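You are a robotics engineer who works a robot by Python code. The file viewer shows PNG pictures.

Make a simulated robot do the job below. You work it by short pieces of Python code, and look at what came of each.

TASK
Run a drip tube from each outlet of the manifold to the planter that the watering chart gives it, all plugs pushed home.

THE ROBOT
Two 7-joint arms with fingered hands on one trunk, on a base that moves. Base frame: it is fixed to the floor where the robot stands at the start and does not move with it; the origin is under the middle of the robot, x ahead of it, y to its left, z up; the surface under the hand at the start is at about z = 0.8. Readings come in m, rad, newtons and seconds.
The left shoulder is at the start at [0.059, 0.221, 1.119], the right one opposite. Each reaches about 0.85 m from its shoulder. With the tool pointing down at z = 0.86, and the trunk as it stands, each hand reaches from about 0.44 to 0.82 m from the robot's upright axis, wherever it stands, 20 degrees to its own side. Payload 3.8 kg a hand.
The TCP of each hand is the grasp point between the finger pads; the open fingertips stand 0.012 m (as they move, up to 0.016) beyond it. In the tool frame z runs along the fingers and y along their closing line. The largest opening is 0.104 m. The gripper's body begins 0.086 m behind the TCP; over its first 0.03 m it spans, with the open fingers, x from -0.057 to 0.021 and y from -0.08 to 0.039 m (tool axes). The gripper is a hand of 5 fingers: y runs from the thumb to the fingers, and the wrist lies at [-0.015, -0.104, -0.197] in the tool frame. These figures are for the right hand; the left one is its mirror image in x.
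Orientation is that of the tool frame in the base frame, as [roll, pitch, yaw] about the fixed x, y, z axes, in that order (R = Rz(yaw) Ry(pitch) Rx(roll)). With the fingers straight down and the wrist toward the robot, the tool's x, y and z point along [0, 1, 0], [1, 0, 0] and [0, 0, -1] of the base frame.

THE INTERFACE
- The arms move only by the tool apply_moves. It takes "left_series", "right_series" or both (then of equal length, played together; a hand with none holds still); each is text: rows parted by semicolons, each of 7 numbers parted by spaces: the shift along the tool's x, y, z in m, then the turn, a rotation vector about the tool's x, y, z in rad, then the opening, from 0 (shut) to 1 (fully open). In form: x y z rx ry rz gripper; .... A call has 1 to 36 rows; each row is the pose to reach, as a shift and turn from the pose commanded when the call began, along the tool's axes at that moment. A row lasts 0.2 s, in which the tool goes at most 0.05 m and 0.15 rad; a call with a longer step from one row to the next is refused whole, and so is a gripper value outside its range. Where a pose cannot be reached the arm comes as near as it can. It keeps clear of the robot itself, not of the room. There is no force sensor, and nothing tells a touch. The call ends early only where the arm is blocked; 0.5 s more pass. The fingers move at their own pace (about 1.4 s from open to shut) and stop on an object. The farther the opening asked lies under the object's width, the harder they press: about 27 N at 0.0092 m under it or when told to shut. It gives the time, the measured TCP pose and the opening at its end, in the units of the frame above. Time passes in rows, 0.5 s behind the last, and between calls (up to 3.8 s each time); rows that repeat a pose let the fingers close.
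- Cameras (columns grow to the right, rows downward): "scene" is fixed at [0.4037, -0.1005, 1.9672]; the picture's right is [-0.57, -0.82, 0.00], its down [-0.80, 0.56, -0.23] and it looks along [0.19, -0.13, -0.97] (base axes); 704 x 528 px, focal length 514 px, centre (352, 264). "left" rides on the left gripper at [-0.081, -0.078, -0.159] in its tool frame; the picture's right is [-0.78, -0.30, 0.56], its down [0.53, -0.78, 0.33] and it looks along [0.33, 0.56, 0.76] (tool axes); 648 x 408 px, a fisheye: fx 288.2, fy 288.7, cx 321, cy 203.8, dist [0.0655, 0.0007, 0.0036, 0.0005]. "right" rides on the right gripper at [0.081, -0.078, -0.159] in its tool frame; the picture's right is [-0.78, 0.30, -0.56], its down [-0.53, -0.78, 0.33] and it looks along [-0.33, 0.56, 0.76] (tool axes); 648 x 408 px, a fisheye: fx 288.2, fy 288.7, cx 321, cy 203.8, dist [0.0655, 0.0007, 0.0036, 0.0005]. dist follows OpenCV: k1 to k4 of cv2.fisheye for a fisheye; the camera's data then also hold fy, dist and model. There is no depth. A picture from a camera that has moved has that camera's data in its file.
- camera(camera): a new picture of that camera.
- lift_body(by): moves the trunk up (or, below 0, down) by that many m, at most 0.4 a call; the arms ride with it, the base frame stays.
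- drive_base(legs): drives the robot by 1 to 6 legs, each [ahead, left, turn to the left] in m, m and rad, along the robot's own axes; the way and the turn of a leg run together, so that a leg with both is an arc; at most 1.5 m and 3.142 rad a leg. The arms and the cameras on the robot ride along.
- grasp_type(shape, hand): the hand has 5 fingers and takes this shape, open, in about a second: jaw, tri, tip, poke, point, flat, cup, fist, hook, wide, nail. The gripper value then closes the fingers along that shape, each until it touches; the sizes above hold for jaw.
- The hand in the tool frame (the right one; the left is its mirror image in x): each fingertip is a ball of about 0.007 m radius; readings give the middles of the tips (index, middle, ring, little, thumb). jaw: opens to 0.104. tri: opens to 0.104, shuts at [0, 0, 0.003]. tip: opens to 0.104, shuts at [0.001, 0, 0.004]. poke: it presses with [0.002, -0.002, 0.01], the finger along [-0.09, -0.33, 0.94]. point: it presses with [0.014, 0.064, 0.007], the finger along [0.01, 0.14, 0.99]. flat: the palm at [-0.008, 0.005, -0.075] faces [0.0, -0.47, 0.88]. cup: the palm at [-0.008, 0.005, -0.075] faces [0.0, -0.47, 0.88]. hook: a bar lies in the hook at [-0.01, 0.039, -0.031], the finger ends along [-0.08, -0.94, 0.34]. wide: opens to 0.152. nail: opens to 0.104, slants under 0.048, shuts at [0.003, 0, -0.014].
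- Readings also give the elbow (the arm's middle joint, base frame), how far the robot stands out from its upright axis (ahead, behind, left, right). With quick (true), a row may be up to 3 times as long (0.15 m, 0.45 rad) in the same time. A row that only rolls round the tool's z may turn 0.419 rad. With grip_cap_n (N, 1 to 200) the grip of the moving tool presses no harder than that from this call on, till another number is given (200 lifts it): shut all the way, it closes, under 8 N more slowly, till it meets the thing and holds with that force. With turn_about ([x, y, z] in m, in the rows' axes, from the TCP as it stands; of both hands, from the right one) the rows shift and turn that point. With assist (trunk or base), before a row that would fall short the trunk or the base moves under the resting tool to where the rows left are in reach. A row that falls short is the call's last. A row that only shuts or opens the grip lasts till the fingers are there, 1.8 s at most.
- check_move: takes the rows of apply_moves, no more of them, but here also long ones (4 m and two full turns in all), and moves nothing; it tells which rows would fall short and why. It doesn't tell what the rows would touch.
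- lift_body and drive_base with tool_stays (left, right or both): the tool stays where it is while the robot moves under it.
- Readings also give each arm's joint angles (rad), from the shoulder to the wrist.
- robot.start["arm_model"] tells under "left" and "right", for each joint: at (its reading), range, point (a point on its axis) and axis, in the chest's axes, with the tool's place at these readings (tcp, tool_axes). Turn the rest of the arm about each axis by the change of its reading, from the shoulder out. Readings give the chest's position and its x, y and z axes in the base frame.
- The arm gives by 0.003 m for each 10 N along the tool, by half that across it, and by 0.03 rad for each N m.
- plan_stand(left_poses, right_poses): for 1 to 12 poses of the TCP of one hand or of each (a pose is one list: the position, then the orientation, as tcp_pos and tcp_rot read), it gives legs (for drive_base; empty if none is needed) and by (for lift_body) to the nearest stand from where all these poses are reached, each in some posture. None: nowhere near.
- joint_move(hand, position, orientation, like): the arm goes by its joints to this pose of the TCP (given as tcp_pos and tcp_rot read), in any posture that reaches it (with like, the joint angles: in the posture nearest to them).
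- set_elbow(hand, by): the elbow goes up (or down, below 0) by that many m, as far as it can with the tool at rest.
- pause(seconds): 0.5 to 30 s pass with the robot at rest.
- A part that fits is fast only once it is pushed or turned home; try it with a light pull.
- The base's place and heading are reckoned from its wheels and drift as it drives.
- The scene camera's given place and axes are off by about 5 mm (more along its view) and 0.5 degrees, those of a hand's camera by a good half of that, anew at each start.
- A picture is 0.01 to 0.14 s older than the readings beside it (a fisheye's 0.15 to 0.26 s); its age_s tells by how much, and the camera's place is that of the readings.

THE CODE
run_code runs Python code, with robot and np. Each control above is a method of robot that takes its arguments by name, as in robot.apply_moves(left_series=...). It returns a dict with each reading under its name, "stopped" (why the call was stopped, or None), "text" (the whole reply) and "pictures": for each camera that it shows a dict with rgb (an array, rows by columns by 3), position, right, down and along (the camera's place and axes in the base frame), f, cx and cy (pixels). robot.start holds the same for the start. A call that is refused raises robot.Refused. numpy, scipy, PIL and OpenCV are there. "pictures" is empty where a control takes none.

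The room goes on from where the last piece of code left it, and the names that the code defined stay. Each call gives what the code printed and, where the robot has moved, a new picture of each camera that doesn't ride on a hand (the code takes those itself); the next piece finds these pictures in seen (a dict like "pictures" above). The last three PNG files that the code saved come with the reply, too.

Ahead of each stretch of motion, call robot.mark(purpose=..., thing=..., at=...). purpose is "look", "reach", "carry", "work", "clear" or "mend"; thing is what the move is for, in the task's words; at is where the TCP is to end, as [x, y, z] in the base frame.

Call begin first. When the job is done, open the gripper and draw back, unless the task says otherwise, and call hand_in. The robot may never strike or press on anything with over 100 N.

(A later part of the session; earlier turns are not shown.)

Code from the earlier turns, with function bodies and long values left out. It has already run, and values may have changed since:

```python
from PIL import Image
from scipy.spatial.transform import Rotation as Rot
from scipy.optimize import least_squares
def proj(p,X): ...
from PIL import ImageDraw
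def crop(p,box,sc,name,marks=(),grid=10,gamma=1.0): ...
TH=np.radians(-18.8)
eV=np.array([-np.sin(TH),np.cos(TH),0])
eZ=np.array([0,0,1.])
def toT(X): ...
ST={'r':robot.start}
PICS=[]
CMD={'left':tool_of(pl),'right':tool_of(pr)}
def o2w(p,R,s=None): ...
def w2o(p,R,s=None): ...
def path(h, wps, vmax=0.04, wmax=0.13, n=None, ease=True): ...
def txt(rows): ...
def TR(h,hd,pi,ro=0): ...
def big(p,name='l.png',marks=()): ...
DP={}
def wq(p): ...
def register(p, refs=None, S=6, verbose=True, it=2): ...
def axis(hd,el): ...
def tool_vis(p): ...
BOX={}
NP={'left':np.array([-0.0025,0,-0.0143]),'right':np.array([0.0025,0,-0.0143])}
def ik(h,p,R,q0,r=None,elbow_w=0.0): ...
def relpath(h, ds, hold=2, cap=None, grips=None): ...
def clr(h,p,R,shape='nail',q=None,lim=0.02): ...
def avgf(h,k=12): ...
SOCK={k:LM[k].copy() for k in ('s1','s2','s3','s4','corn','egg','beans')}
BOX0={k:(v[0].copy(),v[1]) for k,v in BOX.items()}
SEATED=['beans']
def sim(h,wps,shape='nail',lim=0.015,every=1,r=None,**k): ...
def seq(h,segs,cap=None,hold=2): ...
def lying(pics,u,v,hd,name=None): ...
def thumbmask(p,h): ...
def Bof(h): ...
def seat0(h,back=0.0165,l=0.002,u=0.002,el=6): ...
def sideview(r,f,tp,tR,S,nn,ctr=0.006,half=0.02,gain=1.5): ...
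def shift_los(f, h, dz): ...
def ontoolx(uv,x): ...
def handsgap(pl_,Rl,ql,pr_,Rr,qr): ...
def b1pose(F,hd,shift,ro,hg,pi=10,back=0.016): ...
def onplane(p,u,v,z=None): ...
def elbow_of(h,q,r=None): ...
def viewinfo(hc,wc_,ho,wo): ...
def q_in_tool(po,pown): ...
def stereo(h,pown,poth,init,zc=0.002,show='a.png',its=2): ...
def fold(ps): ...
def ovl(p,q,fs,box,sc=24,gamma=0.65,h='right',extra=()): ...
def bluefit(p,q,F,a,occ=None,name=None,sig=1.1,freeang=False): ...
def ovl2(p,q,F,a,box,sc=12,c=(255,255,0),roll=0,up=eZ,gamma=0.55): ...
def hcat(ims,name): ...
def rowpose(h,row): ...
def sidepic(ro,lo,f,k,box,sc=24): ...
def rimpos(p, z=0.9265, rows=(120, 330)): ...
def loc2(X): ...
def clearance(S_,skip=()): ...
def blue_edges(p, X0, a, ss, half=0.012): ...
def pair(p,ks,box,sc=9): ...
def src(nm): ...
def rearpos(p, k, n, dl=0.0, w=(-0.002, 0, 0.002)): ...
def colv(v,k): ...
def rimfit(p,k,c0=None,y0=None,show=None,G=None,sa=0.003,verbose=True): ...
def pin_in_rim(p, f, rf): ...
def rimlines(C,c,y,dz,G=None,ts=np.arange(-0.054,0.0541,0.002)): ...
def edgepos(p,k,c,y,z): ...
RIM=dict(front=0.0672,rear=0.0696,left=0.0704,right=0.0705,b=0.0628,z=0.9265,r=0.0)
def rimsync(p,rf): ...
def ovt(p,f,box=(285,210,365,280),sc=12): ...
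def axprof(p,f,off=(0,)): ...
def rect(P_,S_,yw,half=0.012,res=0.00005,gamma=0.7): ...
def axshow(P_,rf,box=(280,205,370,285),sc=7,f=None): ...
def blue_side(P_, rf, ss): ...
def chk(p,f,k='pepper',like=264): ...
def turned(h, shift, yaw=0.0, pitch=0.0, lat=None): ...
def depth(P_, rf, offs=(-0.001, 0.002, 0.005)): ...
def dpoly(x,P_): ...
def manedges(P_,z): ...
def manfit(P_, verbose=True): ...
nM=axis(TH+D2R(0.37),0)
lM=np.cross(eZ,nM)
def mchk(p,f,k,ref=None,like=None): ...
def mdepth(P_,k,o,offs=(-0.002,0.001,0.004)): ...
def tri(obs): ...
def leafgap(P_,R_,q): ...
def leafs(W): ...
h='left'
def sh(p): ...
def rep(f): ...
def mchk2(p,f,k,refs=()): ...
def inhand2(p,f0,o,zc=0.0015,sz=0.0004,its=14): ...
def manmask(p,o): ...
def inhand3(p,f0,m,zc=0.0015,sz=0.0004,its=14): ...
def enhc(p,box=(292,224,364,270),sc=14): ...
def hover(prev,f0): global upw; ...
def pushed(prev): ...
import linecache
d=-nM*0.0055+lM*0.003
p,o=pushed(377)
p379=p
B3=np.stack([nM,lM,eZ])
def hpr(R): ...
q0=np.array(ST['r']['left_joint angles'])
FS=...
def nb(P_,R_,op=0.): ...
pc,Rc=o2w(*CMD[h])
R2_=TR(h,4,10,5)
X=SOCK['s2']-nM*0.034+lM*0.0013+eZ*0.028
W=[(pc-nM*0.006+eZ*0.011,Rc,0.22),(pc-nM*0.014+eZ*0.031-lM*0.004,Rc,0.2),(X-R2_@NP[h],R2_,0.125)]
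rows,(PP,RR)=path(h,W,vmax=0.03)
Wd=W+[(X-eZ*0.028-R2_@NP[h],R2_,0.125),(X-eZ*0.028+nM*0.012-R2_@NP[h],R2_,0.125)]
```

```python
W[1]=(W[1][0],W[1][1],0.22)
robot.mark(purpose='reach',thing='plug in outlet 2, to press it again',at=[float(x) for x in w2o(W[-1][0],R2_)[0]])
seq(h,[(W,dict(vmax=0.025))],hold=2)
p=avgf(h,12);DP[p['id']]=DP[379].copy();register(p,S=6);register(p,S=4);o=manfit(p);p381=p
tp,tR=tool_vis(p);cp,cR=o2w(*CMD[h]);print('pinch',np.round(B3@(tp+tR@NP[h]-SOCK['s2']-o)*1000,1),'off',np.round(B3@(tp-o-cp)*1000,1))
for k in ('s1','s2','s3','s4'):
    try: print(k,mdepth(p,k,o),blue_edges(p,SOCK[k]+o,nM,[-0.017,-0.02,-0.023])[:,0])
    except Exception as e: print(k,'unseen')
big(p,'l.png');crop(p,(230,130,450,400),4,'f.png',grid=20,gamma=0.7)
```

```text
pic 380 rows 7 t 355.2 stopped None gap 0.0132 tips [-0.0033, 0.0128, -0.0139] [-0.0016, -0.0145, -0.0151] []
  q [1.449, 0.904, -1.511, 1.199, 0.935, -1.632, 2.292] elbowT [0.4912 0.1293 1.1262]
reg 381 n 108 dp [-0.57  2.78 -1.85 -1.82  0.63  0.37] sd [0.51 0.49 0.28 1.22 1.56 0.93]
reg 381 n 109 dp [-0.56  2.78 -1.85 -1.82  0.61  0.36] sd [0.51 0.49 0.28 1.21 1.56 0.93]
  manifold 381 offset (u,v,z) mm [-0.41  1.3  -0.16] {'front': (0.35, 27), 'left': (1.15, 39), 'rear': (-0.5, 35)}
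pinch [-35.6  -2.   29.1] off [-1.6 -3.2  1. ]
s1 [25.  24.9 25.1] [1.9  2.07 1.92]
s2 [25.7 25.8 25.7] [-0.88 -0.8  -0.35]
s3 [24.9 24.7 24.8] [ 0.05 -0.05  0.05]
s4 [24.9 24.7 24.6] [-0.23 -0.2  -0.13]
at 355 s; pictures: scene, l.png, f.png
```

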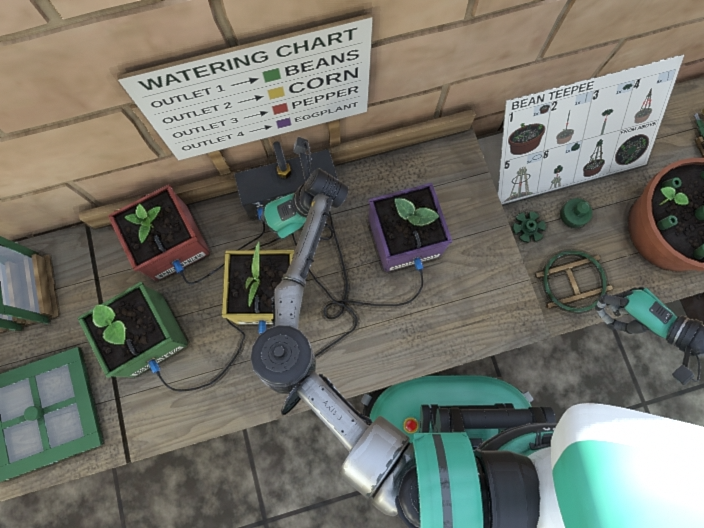

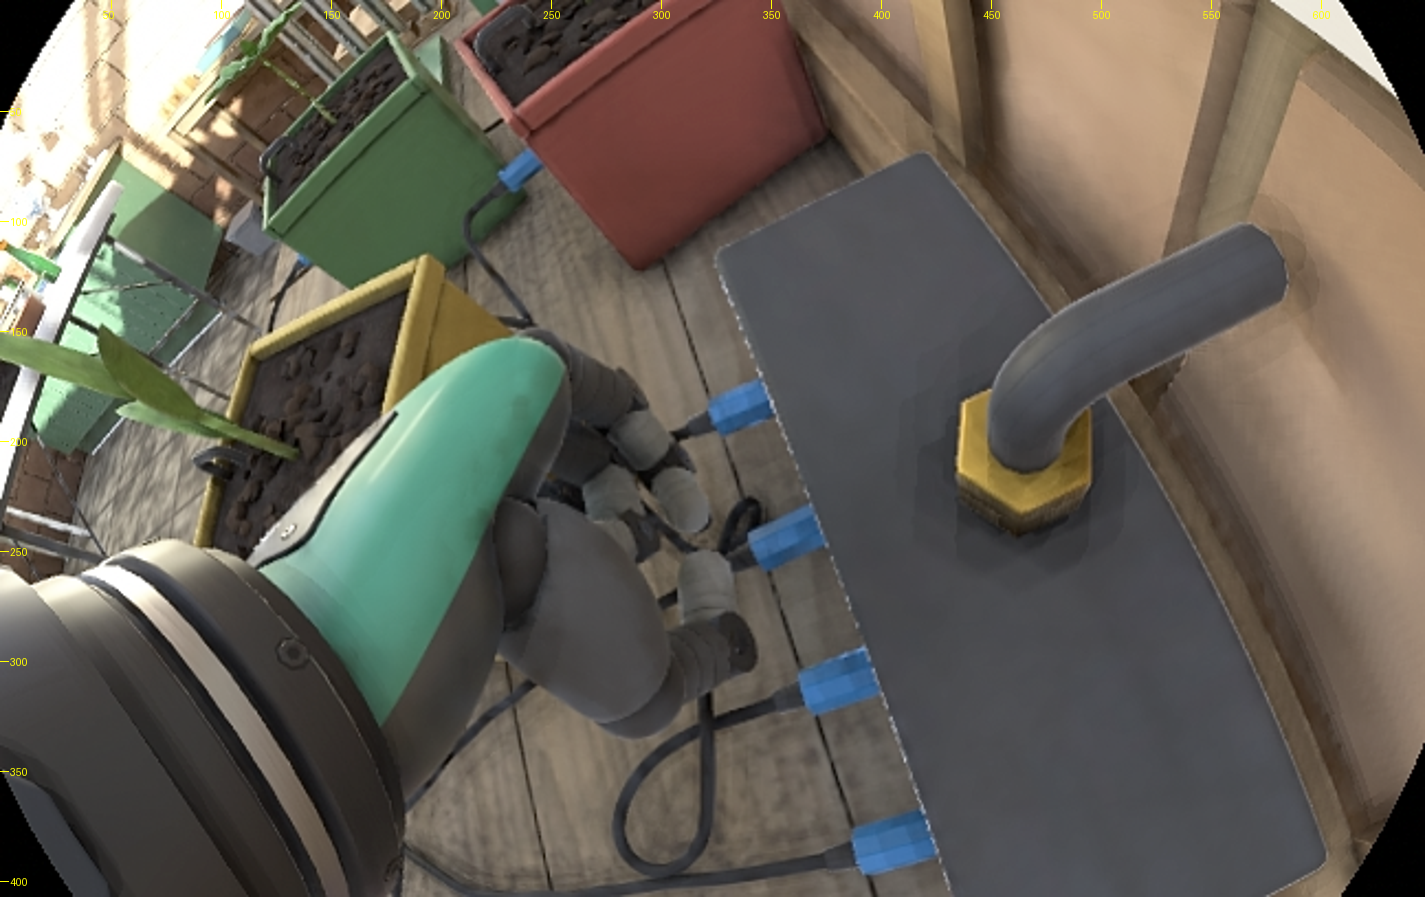

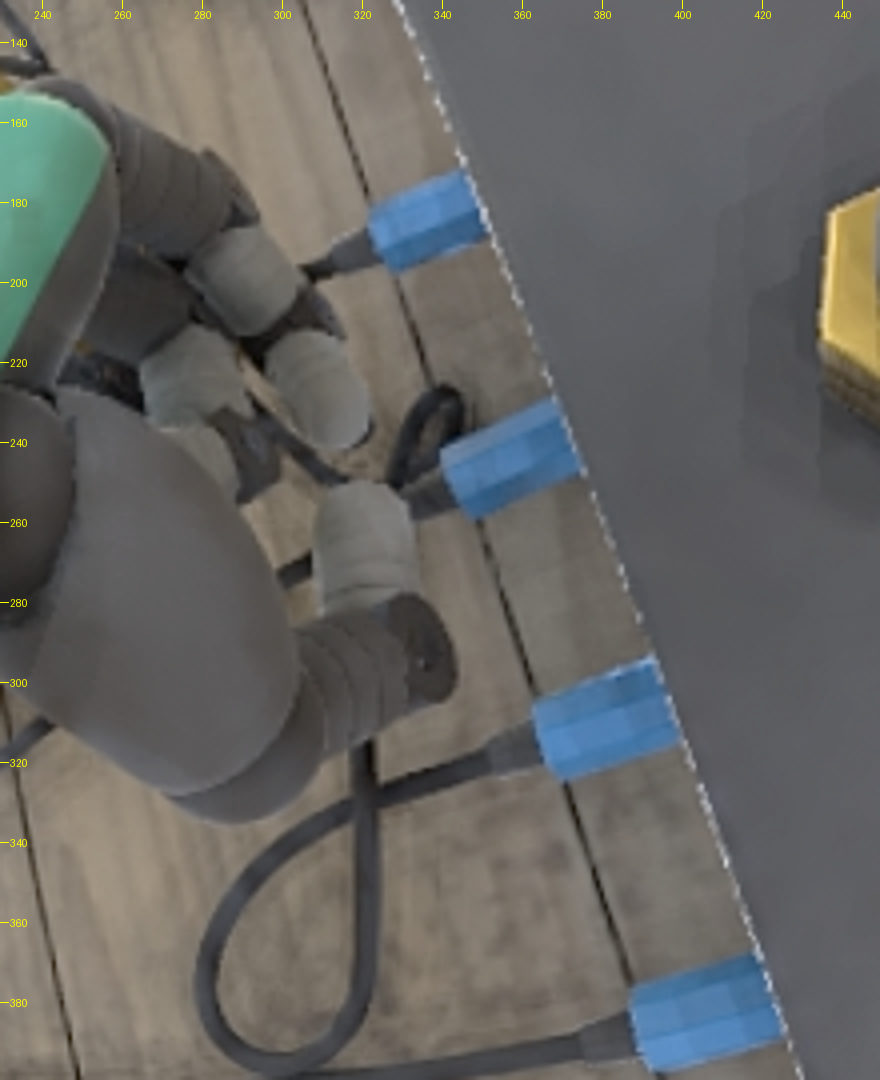

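```python
d=nM*0.002+lM*0.0016-eZ*0.027
robot.mark(purpose='reach',thing='plug in outlet 2, to press it again',at=[float(x) for x in w2o(o2w(*CMD[h])[0]+d,np.eye(3))[0]])
relpath(h,[nM*0.001+lM*0.0016-eZ*0.012,nM*0.0015+lM*0.0016-eZ*0.022,d,d,d],hold=1,grips=[0.125,0.125,0.125,0.125,0.0])
def look2(prev):
    p=avgf(h,10);DP[p['id']]=DP[prev].copy();register(p,S=4);o=manfit(p)
    tp,tR=tool_vis(p);cp,cR=o2w(*CMD[h]);print('pinch',np.round(B3@(tp+tR@NP[h]-SOCK['s2']-o)*1000,1),'off',np.round(B3@(tp-o-cp)*1000,1))
    for k in ('s1','s2','s3','s4'):
        try: print(k,mdepth(p,k,o),blue_edges(p,SOCK[k]+o,nM,[-0.017,-0.02,-0.023])[:,0])
        except Exception as e: print(k,'unseen')
    crop(p,(230,130,450,400),4,'f.png',grid=20,gamma=0.7);return p,o
p,o=look2(381)
```

```text
pic 382 rows 6 t 357.5 stopped None gap 0.0011 tips [-0.0044, 0.0057, -0.0137] [-0.0029, -0.0112, -0.0146] []
  q [1.403, 0.878, -1.513, 1.145, 0.922, -1.574, 2.293] elbowT [0.4975 0.1231 1.115 ]
reg 383 n 103 dp [-0.38  3.35 -1.36 -2.49  0.74  0.65] sd [0.48 0.47 0.28 1.17 1.58 1.01]
  manifold 383 offset (u,v,z) mm [-0.37  1.65 -0.17] {'front': (0.3, 27), 'left': (1.45, 25), 'rear': (-0.48, 30)}
pinch [-33.7   0.2   2.4] off [-1.7 -2.6  1.4]
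s1 [25.2 25.2 25. ] [1.2  1.37 1.52]
s2 [25.8 25.9 25.5] [-1.08 -0.8  -0.68]
s3 [24.9 24.8 24.8] [-0.5  -0.48 -0.55]
s4 unseen
at 357 s; pictures: scene, f.png
```

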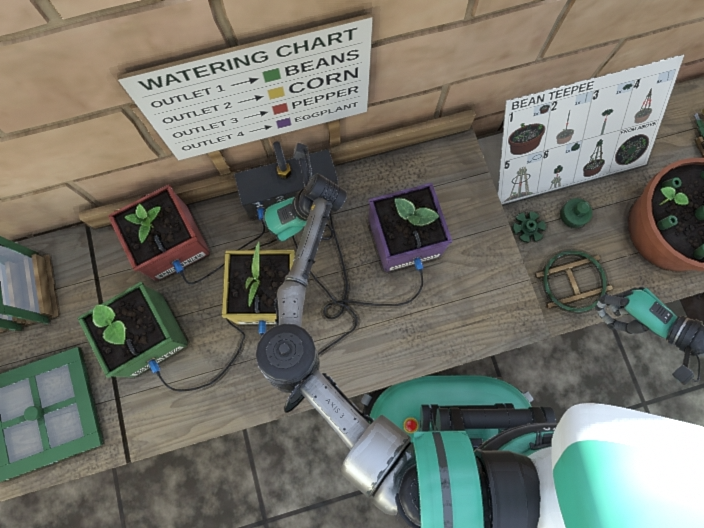

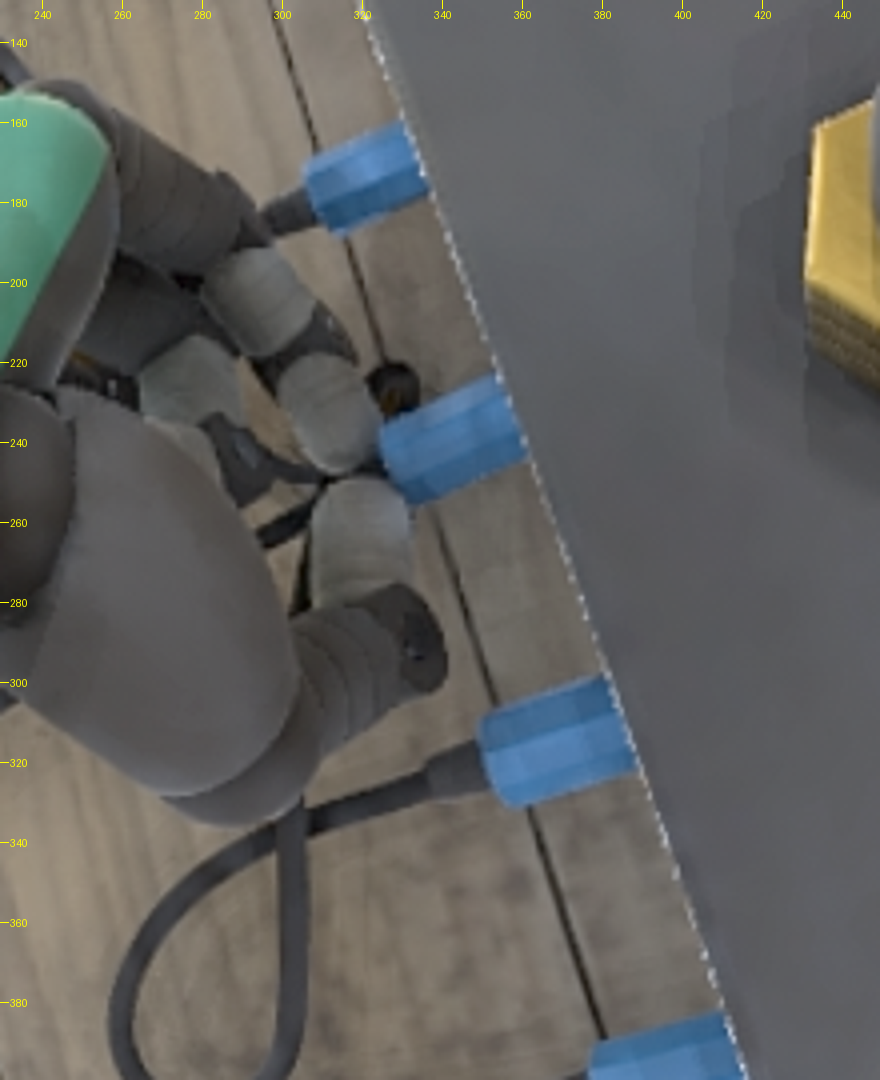

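```python
robot.mark(purpose='work',thing='press the plug home in outlet 2',at=[float(x) for x in w2o(o2w(*CMD[h])[0]+nM*0.008,np.eye(3))[0]])
relpath(h,[nM*0.003-lM*0.0009-eZ*0.0005,nM*0.006-lM*0.002-eZ*0.001,nM*0.008-lM*0.0026-eZ*0.0012],hold=2)
p,o=look2(383)
```

```text
pic 384 rows 5 t 358.6 stopped None gap 0.0 tips [-0.0037, 0.0059, -0.0136] [-0.0012, -0.0095, -0.0145] []
  q [1.401, 0.85, -1.511, 1.1, 0.92, -1.573, 2.279] elbowT [0.4956 0.1152 1.1151]
reg 385 n 93 dp [-2.14  2.83 -1.9  -3.67 -2.4   2.78] sd [0.47 0.48 0.28 1.18 1.57 1.01]
  manifold 385 offset (u,v,z) mm [-0.4   3.81 -0.77] {'front': (0.1, 27), 'left': (2.9, 29), 'rear': (-0.85, 30)}
pinch [-31.3  -2.    2.1] off [-7.5 -2.1  2.3]
s1 [25.6 25.4 24.9] [-0.95 -0.68 -0.3 ]
s2 [25.1 24.3 34.7] [-3.8  -3.33 -3.68]
s3 [25.1 24.6 24.5] [-3.03 -2.95 -2.75]
s4 unseen
at 359 s; pictures: scene, f.png
```

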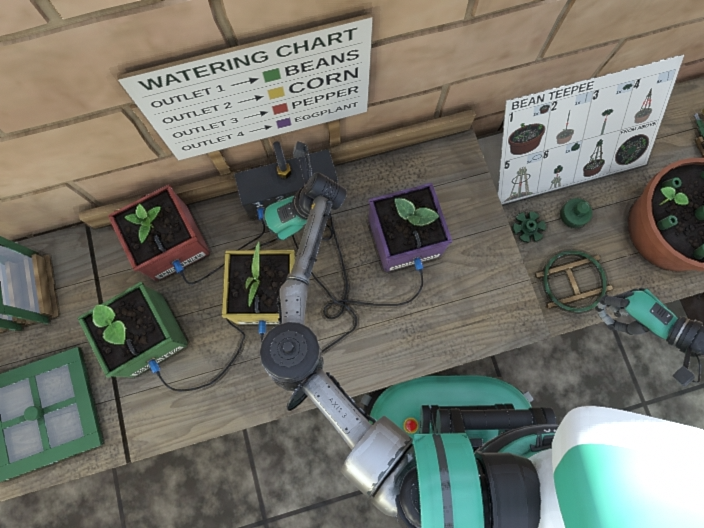

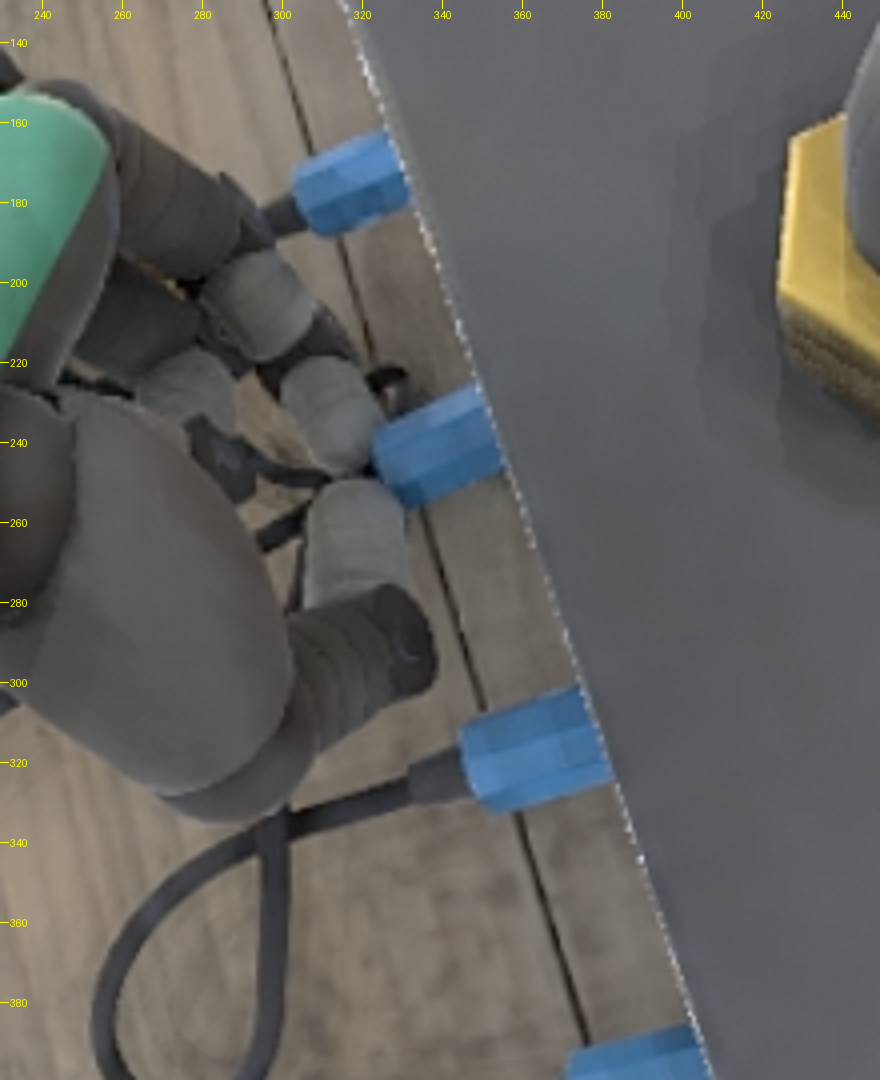

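```python
o2=o-eV*0.0026
for k in ('s1','s2','s3'): print(k,mdepth(p,k,o2,offs=(-0.003,-0.001,0.001,0.003)),blue_edges(p,SOCK[k]+o2,nM,[-0.017,-0.02,-0.023])[:,0])
```

```text
s1 [24.7 24.9 25.1 25.1] [1.67 1.82 2.07]
s2 [24.8 24.7 24.7 24.3] [-0.93 -0.7  -0.93]
s3 [25.  24.8 24.9 24.8] [-0.43 -0.35 -0.15]
at 359 s; pictures: none, as the robot has not moved
```

```python
d=-nM*0.0055+lM*0.002
robot.mark(purpose='clear',thing='let go of the plug in outlet 2',at=[float(x) for x in w2o(o2w(*CMD[h])[0]+d+eZ*0.06,np.eye(3))[0]])
relpath(h,[-nM*0.004+lM*0.0015,-nM*0.004+lM*0.0015,d+eZ*0.006,d+eZ*0.02,d+eZ*0.04,d+eZ*0.055],hold=2,grips=[0.0]+[0.125]*5)
p,o=look2(383);p387=p;big(p,'l.png')
```

```text
pic 386 rows 8 t 361.0 stopped None gap 0.0149 tips [-0.0027, 0.0136, -0.0132] [-0.0029, -0.0151, -0.0153] []
  q [1.511, 0.904, -1.515, 1.187, 0.951, -1.67, 2.251] elbowT [0.4935 0.1274 1.1375]
reg 387 n 106 dp [ 0.33  2.62 -2.4  -4.28  0.93  0.  ] sd [0.54 0.52 0.28 1.25 1.52 0.94]
  manifold 387 offset (u,v,z) mm [-0.43  1.28 -0.05] {'front': (0.4, 28), 'left': (1.25, 41), 'rear': (-0.45, 37)}
pinch [-29.2  -0.2  57.9] off [ 0.3 -2.4  3.1]
s1 [25.1 25.3 25.1] [1.5  1.45 1.65]
s2 [24.6 24.7 24.5] [-0.95 -1.25 -0.75]
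s3 [24.7 24.7 24.6] [-0.25 -0.1  -0.1 ]
s4 [24.8 24.6 24.4] [-0.45 -0.4  -0.35]
at 361 s; pictures: scene, f.png, l.png
```

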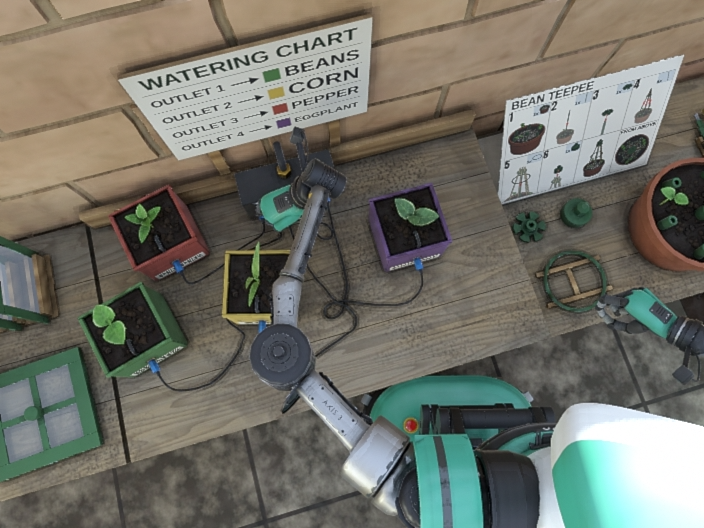

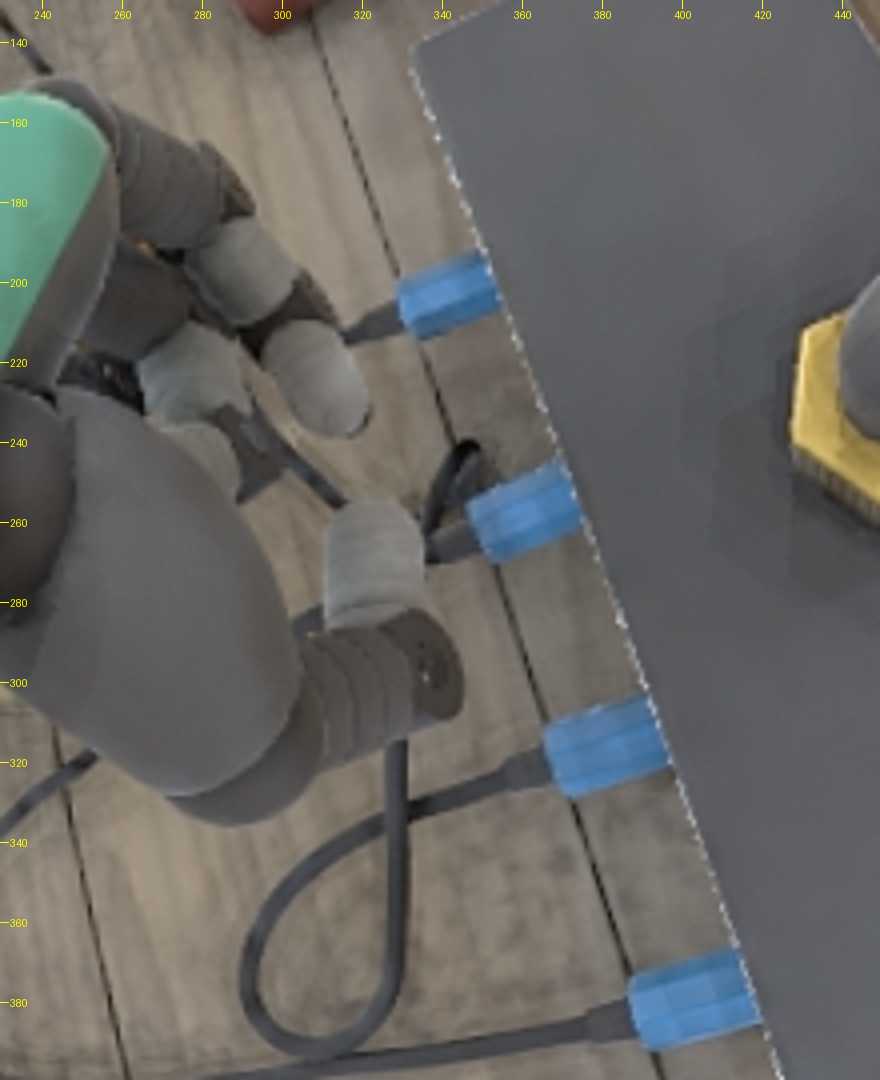

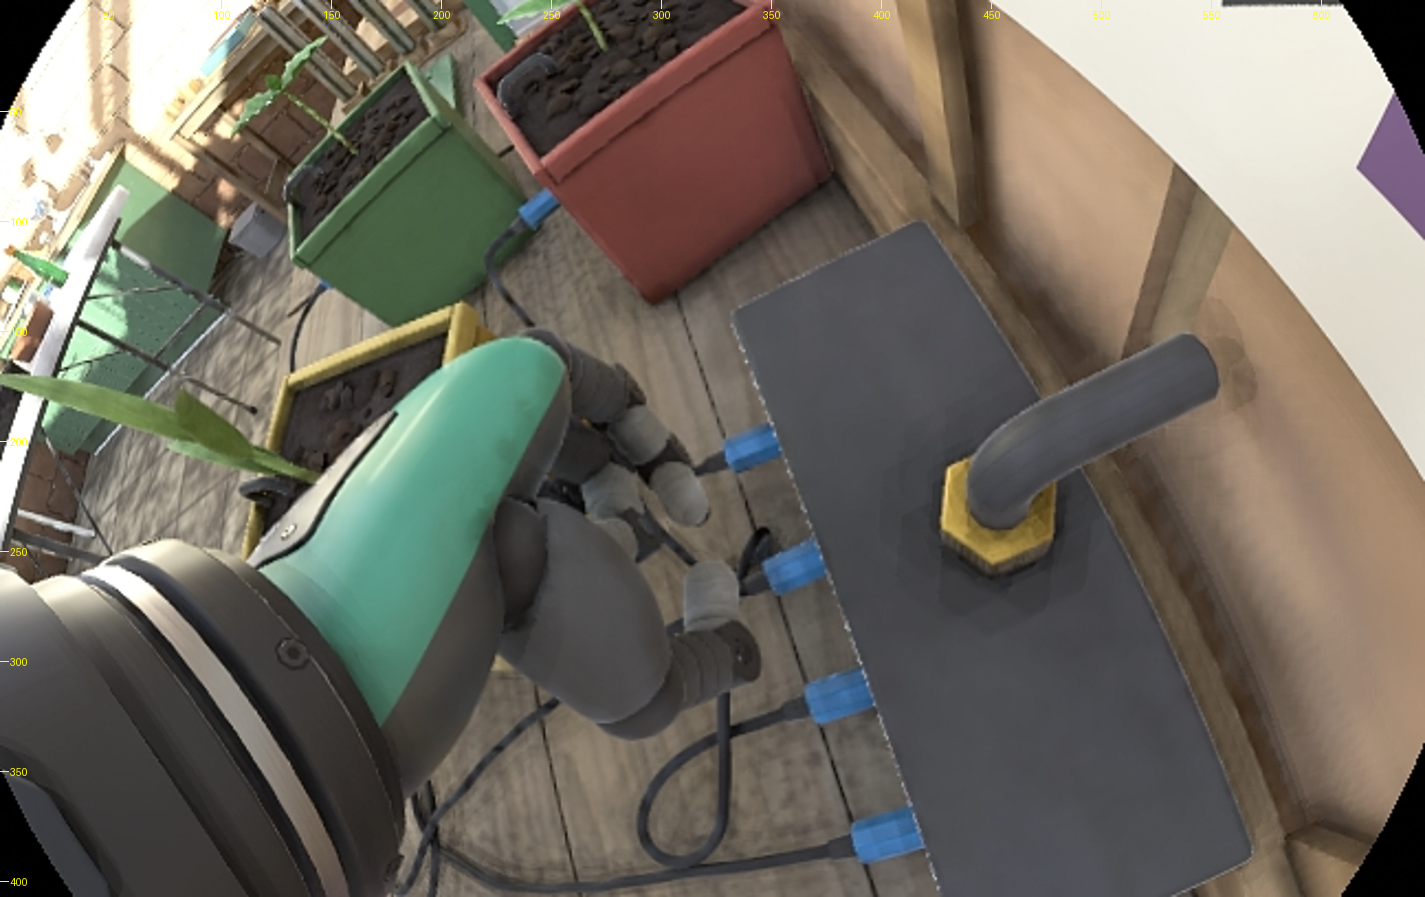

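```python
print({k:(np.round(toT(np.r_[v[0][:2],0])[:2],4),round(np.degrees(v[1]-TH),1)) for k,v in BOX.items()})
for k in BOX:
    c,y=BOX[k][:2];nn=axis(y,0);X=np.r_[c[:2],0.8644]-nn*0.08;out=[]
    for P_ in PICS:
        if P_['cam']=='scene': continue
        q=wq(P_);v=q['position']-X;dist=np.linalg.norm(v);uv=proj(q,X[None])[0]
        if dist<0.42 and 15<uv[0]<630 and 15<uv[1]<395 and (X-q['position'])@q['along']>0:
            out.append((P_['id'],P_['cam'][0]+('A' if 'f32' in P_ else ''),int(dist*1000),int(np.degrees(np.arcsin(-v@nn/dist))),int(np.degrees(np.arcsin(v[2]/dist))),tuple(int(x) for x in uv)))
    print(k);print(' '.join(f"{a}{b}:{c_}/{d_}/{e_}{f_}" for a,b,c_,d_,e_,f_ in out if a>40))
```

```text
90/17/54(520, 331) 100r:283/45/36(421, 185) 101rA:282/45/36(421, 186) 103r:240/50/27(468, 167) 104rA:240/50/27(468, 168) 105r:243/49/28(460, 170) 107r:159/3/78(218, 196) 108rA:159/3/78(217, 193) 110r:160/-4/80(243, 221) 111rA:161/-3/80(240, 217) 113r:163/-8/77(263, 226) 114rA:163/-7/77(262, 224) 117r:168/-17/70(304, 244) 118rA:168/-16/70(302, 242) 121r:166/-16/71(299, 244) 122rA:167/-15/71(297, 241) 125r:172/-21/66(324, 254) 127r:173/-21/66(323, 253) 128r:203/-7/73(279, 222) 130r:209/46/32(479, 261) 131rA:209/46/32(481, 262) 134r:202/40/27(479, 196) 135r:201/40/27(478, 195) 138r:202/40/27(479, 196) 139r:301/48/39(415, 161) 141r:301/48/39(414, 160) 144r:301/48/39(413, 159) 147r:301/48/39(414, 161) 150r:328/29/47(469, 255) 152rA:329/29/47(469, 254) 153r:329/-9/41(455, 285) 155r:325/-10/42(453, 286) 157r:341/-46/26(534, 192) 159rA:340/-46/26(533, 191) 160r:352/-48/24(542, 202) 161rA:352/-48/24(541, 201) 163r:356/-49/24(541, 204) 164rA:357/-49/24(541, 203) 166r:360/-49/24(544, 205) 167rA:360/-49/24(543, 204) 169r:359/-48/25(541, 205) 170rA:359/-48/24(543, 203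) 171l:292/3/58(569, 268) 172r:320/17/71(238, 297) 173lA:293/3/58(568, 271) 174rA:319/17/71(237, 298) 177r:327/49/29(337, 175) 179rA:326/48/29(336, 176) 182rA:326/48/29(336, 175) 185rA:327/48/29(336, 176) 188rA:327/48/29(336, 176) 198r:328/48/29(336, 173) 199l:417/10/71(486, 206) 200r:323/49/30(341, 178)
beans
41l:194/-8/53(351, 176) 42l:198/-10/51(334, 181) 43l:199/-11/51(327, 187) 44l:201/-10/51(334, 182) 45l:201/-11/51(327, 187) 46l:201/-12/51(324, 189) 47l:199/-6/52(350, 172) 49l:201/-11/50(324, 188) 50l:198/-12/50(319, 193) 51l:199/-12/50(318, 189) 52r:368/7/17(88, 165) 53rA:363/8/17(88, 162) 54lA:199/-12/50(319, 190) 55l:199/-7/51(338, 175) 56lA:198/-7/50(339, 172) 57rA:368/7/17(89, 164) 58l:193/-14/49(324, 181) 59lA:193/-14/49(326, 182) 60rA:364/8/17(88, 163) 61l:197/-17/49(315, 191) 62lA:196/-16/49(316, 191) 63rA:364/8/17(88, 163) 64l:199/-19/48(304, 199) 65lA:198/-18/48(308, 196) 66rA:364/8/17(87, 161) 67l:199/-18/49(308, 198) 68lA:199/-18/49(309, 198) 69rA:364/7/17(89, 164) 71l:227/-10/56(346, 184) 72rA:364/8/17(88, 163) 73l:297/-31/30(160, 110) 75l:263/-34/35(171, 146) 86l:254/23/53(134, 385) 89l:253/23/53(134, 385) 92l:253/23/53(133, 384) 97l:271/28/52(134, 352) 102lA:270/28/52(135, 352) 106l:270/28/52(133, 352) 109lA:270/28/52(133, 352) 112lA:270/28/52(133, 352) 115lA:270/28/52(133, 352) 119lA:271/28/52(133, 351) 123lA:269/28/52(133, 353) 129lA:270/28/52(133, 352) 132l:270/28/52(134, 352) 133lA:270/28/52(133, 352) 137l:270/28/52(134, 352) 146l:411/16/69(198, 267) 149l:369/21/48(73, 289) 151lA:370/21/48(73, 289) 154l:371/20/48(71, 294) 156l:381/26/44(67, 300) 158lA:382/26/44(67, 301) 162lA:382/26/44(67, 300) 165lA:383/26/44(67, 300) 168lA:382/27/44(67, 299) 176l:337/8/29(209, 75) 178lA:337/8/29(209, 76) 180l:339/6/28(212, 67) 181lA:338/6/28(212, 68) 183l:341/4/28(206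, 74) 184lA:341/4/28(206, 75) 186l:347/3/28(199, 80) 187lA:346/3/28(200, 80) 190l:347/2/28(199, 80) 191l:349/2/27(197, 82) 193lA:349/2/28(196, 83) 195l:348/2/28(197, 82) 196lA:349/2/28(197, 81) 247l:366/-28/42(246, 199) 248lA:366/-28/42(246, 199) 251lA:367/-27/42(246, 195) 252l:309/-35/28(185, 191) 253lA:309/-35/28(185, 191) 256lA:310/-34/29(187, 188) 257l:315/-33/30(164, 202) 258lA:315/-33/30(164, 202) 259lA:315/-32/30(165, 198) 260l:323/-35/30(158, 212) 261lA:323/-34/30(158, 208) 262lA:323/-34/30(158, 208) 263l:317/-33/30(163, 204) 264lA:317/-32/30(165, 200) 265l:320/-34/30(161, 209) 266lA:320/-34/30(163, 206) 267l:320/-34/30(160, 211) 268lA:320/-34/30(162, 208) 269l:325/-35/30(156, 215) 270lA:325/-35/30(158, 211) 271l:326/-36/30(153, 203) 272lA:326/-36/30(154, 200) 273l:330/-37/29(149, 205) 274lA:330/-36/29(151, 202) 276l:331/-38/29(146, 206) 277lA:331/-37/29(147, 203) 279l:334/-38/28(143, 206) 280lA:334/-37/28(145, 203) 282l:336/-38/28(142, 207) 283lA:336/-38/28(144, 204) 285lA:336/-38/28(144, 204) 286l:335/-38/28(143, 207) 287lA:334/-37/28(145, 203) 289l:409/-18/46(218, 261) 290lA:409/-18/46(217, 258) 293l:384/-31/32(170, 204) 294lA:384/-31/32(170, 204) 297l:397/28/17(111, 168) 298lA:401/29/17(112, 168) 299lA:401/29/17(112, 168) 302l:390/29/15(101, 155) 325l:279/48/24(146, 185) 326lA:284/48/24(144, 186) 328lA:284/48/24(144, 186) 329l:272/49/22(131, 176) 330l:345/-12/47(220, 244) 331lA:345/-12/47(220, 244) 334lA:345/-12/47(220, 241)
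pepper
73l:165/2/67(395, 131) 75l:152/5/82(448, 203) 77l:356/6/83(423, 271) 79l:355/7/82(422, 270) 82l:206/-1/52(564, 225) 83l:186/-7/72(468, 293) 86l:336/52/37(165, 165) 89l:336/52/37(165, 164) 91r:369/34/24(146, 146) 92l:336/52/37(164, 164) 93r:369/35/24(144, 144) 95r:377/38/23(154, 134) 97l:366/53/36(165, 156) 98r:389/41/22(167, 123) 102lA:365/53/36(166, 156) 106l:365/53/36(165, 156) 109lA:365/53/36(165, 156) 112lA:365/53/36(165, 155) 115lA:365/53/36(165, 156) 119lA:366/53/36(165, 156) 123lA:363/53/36(165, 155) 129lA:365/53/36(165, 155) 132l:364/53/36(166, 156) 133lA:364/53/35(165, 155) 137l:365/53/36(166, 155) 149l:411/45/42(119, 112) 151lA:412/45/42(119, 113) 154l:410/45/42(115, 115) 192r:419/34/28(342, 131) 194rA:417/34/28(341, 132) 212l:378/-7/25(153, 17) 214l:380/-8/25(148, 20) 215lA:382/-7/25(150, 18) 216l:382/-8/25(146, 22) 217lA:383/-8/25(149, 18) 218lA:383/-8/25(149, 18) 219l:382/-8/25(146, 22) 220lA:384/-8/25(147, 20) 221lA:384/-8/25(147, 20) 222l:384/-8/25(147, 22) 223lA:385/-8/25(147, 20) 224l:383/-8/25(147, 21) 225lA:385/-8/25(148, 18) 228l:392/-6/29(172, 27) 247l:255/-2/74(423, 224) 248lA:255/-2/74(423, 224) 251lA:256/-2/73(422, 220) 252l:163/-6/66(395, 205) 253lA:163/-6/66(395, 205) 256lA:165/-5/66(397, 199) 257l:174/-3/67(373, 218) 258lA:174/-3/67(373, 218) 259lA:176/-2/66(374, 212) 260l:178/-8/66(356, 236) 261lA:178/-7/66(357, 229) 262lA:178/-7/66(357, 229) 263l:176/-4/67(370, 221) 264lA:177/-3/66(372, 214) 265l:177/-6/67(363, 230) 266lA:178/-5/66(365, 224) 267l:177/-7/67(362, 234) 268lA:178/-6/67(365, 228) 269l:178/-9/66(352, 240) 270lA:179/-8/66(355, 233) 271l:178/-10/66(344, 243) 272lA:178/-10/66(347, 236) 273l:179/-12/65(335, 246) 274lA:179/-11/65(338, 239) 276l:177/-13/64(330, 247) 277lA:178/-13/64(332, 241) 279l:178/-15/63(323, 248) 280lA:179/-14/63(326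, 242) 282l:180/-15/63(320, 250) 283lA:180/-14/63(322, 244) 285lA:180/-14/63(322, 244) 286l:180/-14/63(323, 247) 287lA:180/-13/63(326, 241) 289l:317/4/69(373, 221) 290lA:317/4/68(372, 219) 293l:238/-9/59(326, 191) 294lA:238/-9/59(326, 191) 297l:419/56/16(218, 36) 302l:415/57/14(214, 22) 309l:326/-6/29(183, 15) 310lA:326/-6/29(183, 15) 314l:332/-9/29(173, 26) 315lA:334/-8/29(175, 23) 316l:333/-10/29(168, 31) 317lA:336/-9/29(169, 28) 318l:339/-12/28(161, 37) 319lA:341/-11/28(163, 34) 320l:337/-11/29(161, 34) 321lA:340/-10/29(164, 32) 324l:347/-8/33(192, 38) 325l:390/72/17(235, 31) 326lA:393/72/17(232, 33) 328lA:393/72/17(232, 33) 329l:384/74/15(226, 20) 330l:280/17/64(394, 153) 331lA:280/17/64(394, 153) 334lA:281/18/64(393, 149) 335l:318/-5/43(188, 239) 336lA:318/-5/43(188, 239) 339lA:318/-4/43(187, 236) 341l:294/-10/34(192, 54) 342lA:294/-10/34(192, 54) 344lA:296/-9/34(193, 50) 348l:290/-12/34(205, 41) 349lA:292/-12/34(206, 36) 350l:291/-14/33(198, 43) 351lA:293/-13/33(201, 39) 353l:291/-13/34(202, 40) 354lA:293/-12/33(203, 36) 355l:287/-10/35(210, 33) 356lA:289/-9/35(212, 31) 357lA:289/-9/35(212, 31) 358l:288/-10/36(204, 36) 359lA:290/-10/36(206, 33) 360lA:289/-10/35(206, 33) 362l:286/-10/36(215, 30) 363lA:288/-10/36(217, 27) 364l:288/-12/36(207, 32) 365lA:290/-11/36(211, 28) 366l:289/-12/36(206, 33) 367lA:290/-11/35(209, 30) 368l:293/-12/35(191, 46) 369lA:294/-11/35(192, 41) 370l:294/-12/35(188, 46) 371lA:295/-12/34(190, 42) 372l:293/-13/35(194, 37) 373lA:295/-12/35(196, 33) 374l:291/-12/35(196, 36) 375lA:294/-12/35(198, 33) 376l:294/-13/35(195, 37) 377lA:296/-12/35(196, 34) 378l:295/-12/35(196, 38) 379lA:297/-12/35(196, 35) 380l:382/-4/28(237, 76) 381lA:385/-3/28(238, 74) 382l:369/-4/25(222, 65) 383lA:371/-4/25(223, 62) 384l:370/-5/24(220, 65) 385lA:372/-5/24(223, 63)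 386l:396/-5/32(246, 94) 387lA:400/-4/32(246, 91)
at 361 s; pictures: none, as the robot has not moved
```

```python
RF={}
for k,ids in (('pepper',(277,280,283,285,287,290,294)),('corn',(181,184,187,190,191,193,196,197,199)),('egg',(118,122,125,127,128)),('beans',(62,64,65,67,68,71))):
    print('==',k)
    for i in ids:
        P_=PICS[i]
        if P_['cam']=='scene': continue
        try:
            rf=rimfit(P_,k,verbose=False);RF[i]=rf
            print(i,P_['cam'],np.round(toT(rf['c'])[:2],4),round(rf['dz']*1000,1),round(np.degrees(rf['y']-TH),1),depth(P_,rf,offs=(-0.004,-0.001,0.002,0.005)),P_['read'].get(P_['cam']+'_finger_gap'))
        except Exception as e: print(i,'fail',repr(e)[:80])
```

```text
== pepper
277 left [0.8488 0.3547] -1.4 13.4 [29.4 29.6 30.1 29.5] None
280 left [0.8522 0.3547] -1.6 13.5 [29.2 29.3 29.4 29.1] None
283 left [0.8521 0.3545] -0.7 13.5 [25.2 25.2 25.6 25.2] None
285 left [0.852  0.3545] -0.8 13.5 [25.3 25.1 25.6 25.2] None
287 left [0.8518 0.3542] -0.4 13.5 [25.7 25.6 25.4 25.2] None
290 left [0.8513 0.3533] 1.2 13.5 [25.8 25.7 25.4 25.3] None
294 left [0.8532 0.3562] 0.8 13.7 [25.5 25.8 25.9 25.7] None
== corn
181 left [0.6649 0.1678] -0.5 -15.6 [27.5 41.4 41.1 40.6] 0.0065
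184 left [0.6649 0.1678] -0.0 -15.6 [33.8 33.8 33.5 33.6] 0.0067
187 left [0.6712 0.1655] -0.2 -15.4 [30.7 30.3 30.1 30.2] 0.0067
190 left [0.672  0.1654] -0.1 -15.3 [30.1 29.7 29.6 29.6] None
191 left [0.6711 0.1647] -0.8 -15.2 [21.5 20.9 20.8 20.8] 0.0068
193 left [0.6719 0.1653] -0.1 -15.3 [21.5 20.8 20.7 20.9] 0.0068
196 left [0.672  0.1652] -0.2 -15.3 [20.7 33.4 35.  20.5] 0.0067
197 left [0.6698 0.1657] 4.5 -15.3 [25.7 24.7 24.8 25.6] 0.0224
199 left [0.6719 0.1646] 5.7 -15.6 [21.  41.  40.1 21.5] 0.0224
== egg
118 fail KeyError('egg')
122 fail KeyError('egg')
125 fail KeyError('egg')
127 fail KeyError('egg')
128 fail KeyError('egg')
== beans
62 left [0.6482 0.4426] -1.0 20.3 [29.1 28.4 34.4 29.7] None
64 left [0.6521 0.4445] -1.2 20.3 [40.2 38.7 39.9 26.8] 0.0049
65 left [0.6704 0.4361] 7.5 19.3 [25.2 26.2 27.8 32.1] None
67 left [0.6753 0.4331] 8.0 20.2 [26.3 28.2 28.9 30.9] 0.0047
68 left [0.675  0.4332] 8.7 20.3 [24.9 39.8 28.9 30.2] None
71 left [0.6442 0.4605] 0.7 20.1 [32.3 31.4 31.3 32.9] 0.029
at 361 s; pictures: none, as the robot has not moved
```

```python
print(list(BOX), {k:(np.round(toT(np.r_[v[0][:2],0])[:2],4),round(np.degrees(v[1]-TH),1)) for k,v in BOX.items()})
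def cr(i,c,r=(55,40),sc=4.5,gm=0.7):
    im=crop(PICS[i],(c[0]-r[0],c[1]-r[1],c[0]+r[0],c[1]+r[1]),sc,None,grid=20,gamma=gm);ImageDraw.Draw(im).text((30,im.height-14),str(i),fill=(255,0,0));return im
def grid_(ims,n,name):
    w,hh=ims[0].size;o=Image.new('RGB',(w*n,hh*((len(ims)+n-1)//n)))
    for k,I_ in enumerate(ims): o.paste(I_,((k%n)*w,(k//n)*hh))
    o.save(name)
grid_([cr(65,(320,235)),cr(68,(320,235)),cr(71,(350,215)),cr(122,(320,250)),cr(125,(320,250)),cr(127,(320,250)),cr(128,(290,230)),cr(190,(320,240)),cr(197,(350,210))],3,'f.png')
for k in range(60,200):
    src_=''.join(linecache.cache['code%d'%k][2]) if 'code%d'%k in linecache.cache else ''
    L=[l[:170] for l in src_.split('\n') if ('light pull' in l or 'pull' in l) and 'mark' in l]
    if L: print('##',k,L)
```

```text
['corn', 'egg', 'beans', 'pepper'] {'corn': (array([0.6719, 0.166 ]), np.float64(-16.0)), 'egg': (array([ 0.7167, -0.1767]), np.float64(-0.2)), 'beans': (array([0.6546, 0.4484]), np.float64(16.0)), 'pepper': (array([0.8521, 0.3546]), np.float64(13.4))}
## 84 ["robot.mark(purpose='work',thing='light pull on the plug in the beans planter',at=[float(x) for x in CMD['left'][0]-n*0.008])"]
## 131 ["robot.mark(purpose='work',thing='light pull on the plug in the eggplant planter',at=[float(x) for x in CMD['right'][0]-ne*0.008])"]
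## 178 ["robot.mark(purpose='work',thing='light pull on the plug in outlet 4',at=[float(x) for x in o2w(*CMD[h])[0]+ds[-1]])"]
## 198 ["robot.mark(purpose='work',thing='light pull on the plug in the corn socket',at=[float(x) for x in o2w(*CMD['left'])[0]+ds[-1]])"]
at 361 s; pictures: f.png
```

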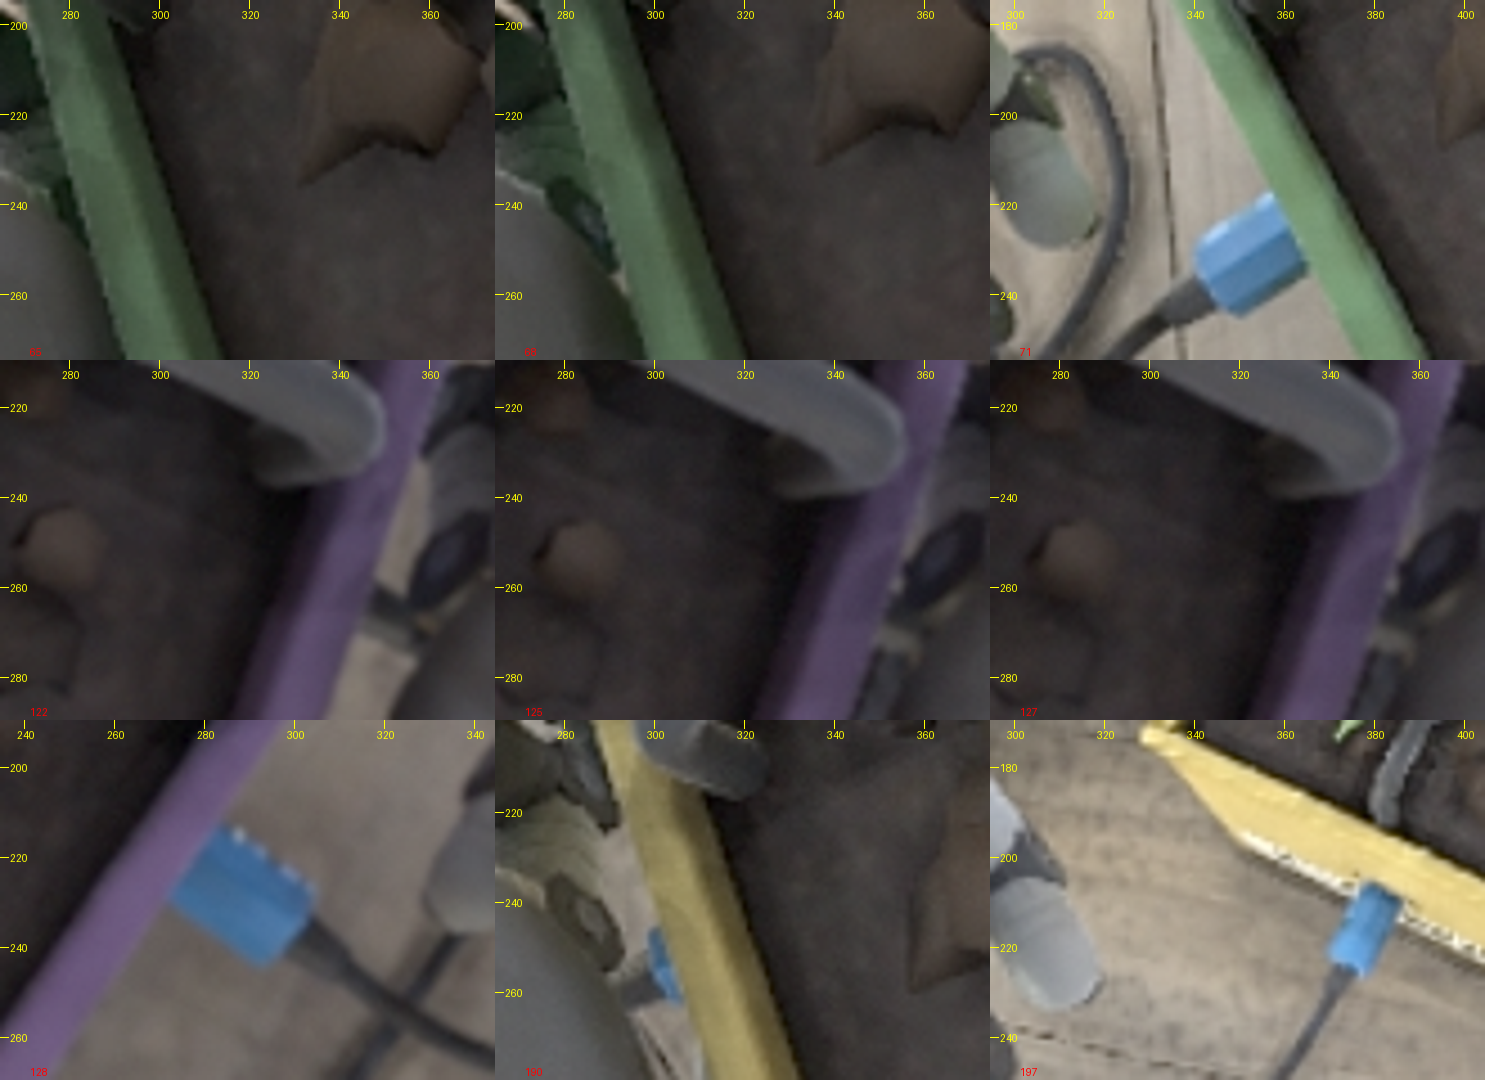

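```python
print({k:(np.round(toT(np.r_[v[0][:2],0])[:2],4),round(np.degrees(v[1]-TH),1)) for k,v in BOX0.items()})
```

```text
{'corn': (array([0.6972, 0.1445]), np.float64(2.0)), 'egg': (array([ 0.6829, -0.1763]), np.float64(-0.5)), 'beans': (array([0.6595, 0.4155]), np.float64(20.3)), 'pepper': (array([0.842 , 0.3917]), np.float64(0.2))}
at 361 s; pictures: none, as the robot has not moved
```

```python
def colv(v,k):
    R_,G_,B_=v[...,0]+6,v[...,1]+6,v[...,2]+6
    return {'pepper':R_-(G_+B_)/2,'corn':(R_+G_)/2-B_,'beans':G_-(R_+B_)/2,'egg':(R_+B_)/2-G_}[k]
print(RIM)
for k,i,c0,y0,nm in (('beans',71,BOX0['beans'][0],BOX0['beans'][1],'a.png'),('egg',128,None,None,'b.png'),('corn',197,None,None,'c.png')):
    P_=PICS[i];rf=rimfit(P_,k,c0=c0,y0=y0,show=nm);rf=rimfit(P_,k,c0=rf['c'],y0=rf['y'],show=nm);RF[i]=rf
    print(k,depth(P_,rf,offs=(-0.004,-0.001,0.002,0.005)),'cam',np.round(toT(rf['q']['position']),3))
```

```text
{'front': 0.0672, 'rear': 0.0696, 'left': 0.0704, 'right': 0.0705, 'b': 0.0628, 'z': 0.9265, 'r': 0.0}
  rim 71 beans: centre [0.6603 0.417 ] dz 1.37 yaw 20.07 tilt [4.8 0.2] n 173 med|r| 0.06 {('front', 1): 55, ('left', 1): 6, ('rear', 1): 55, ('right', -1): 55}
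  rim 71 beans: centre [0.6603 0.417 ] dz 1.37 yaw 20.07 tilt [4.7 0.2] n 173 med|r| 0.07 {('front', 1): 55, ('left', 1): 6, ('rear', 1): 55, ('right', -1): 55}
beans [26.1 26.3 26.2 25.8] cam [0.649 0.323 1.055]
  rim 128 egg: centre [ 0.7145 -0.1721] dz 7.48 yaw 1.41 tilt [0.3 0.1] n 149 med|r| 0.17 {('front', 1): 55, ('left', 1): 52, ('rear', 1): 19, ('right', 1): 22}
  rim 128 egg: centre [ 0.7145 -0.1721] dz 7.49 yaw 1.41 tilt [0.3 0.1] n 149 med|r| 0.17 {('front', 1): 55, ('left', 1): 52, ('rear', 1): 19, ('right', 1): 22}
egg [25.3 25.  24.7 24.4] cam [ 0.662 -0.123  1.059]
  rim 197 corn: centre [0.6698 0.1657] dz 4.54 yaw -15.33 tilt [-0.1 -0. ] n 214 med|r| 0.07 {('left', 1): 55, ('rear', 1): 49, ('right', 1): 55, ('right', -1): 55}
  rim 197 corn: centre [0.6699 0.1657] dz 4.53 yaw -15.33 tilt [-0.1 -0. ] n 214 med|r| 0.07 {('left', 1): 55, ('rear', 1): 49, ('right', 1): 55, ('right', -1): 55}
corn [25.7 24.7 24.8 25.6] cam [0.538 0.135 1.26 ]
at 361 s; pictures: a.png, b.png, c.png
```

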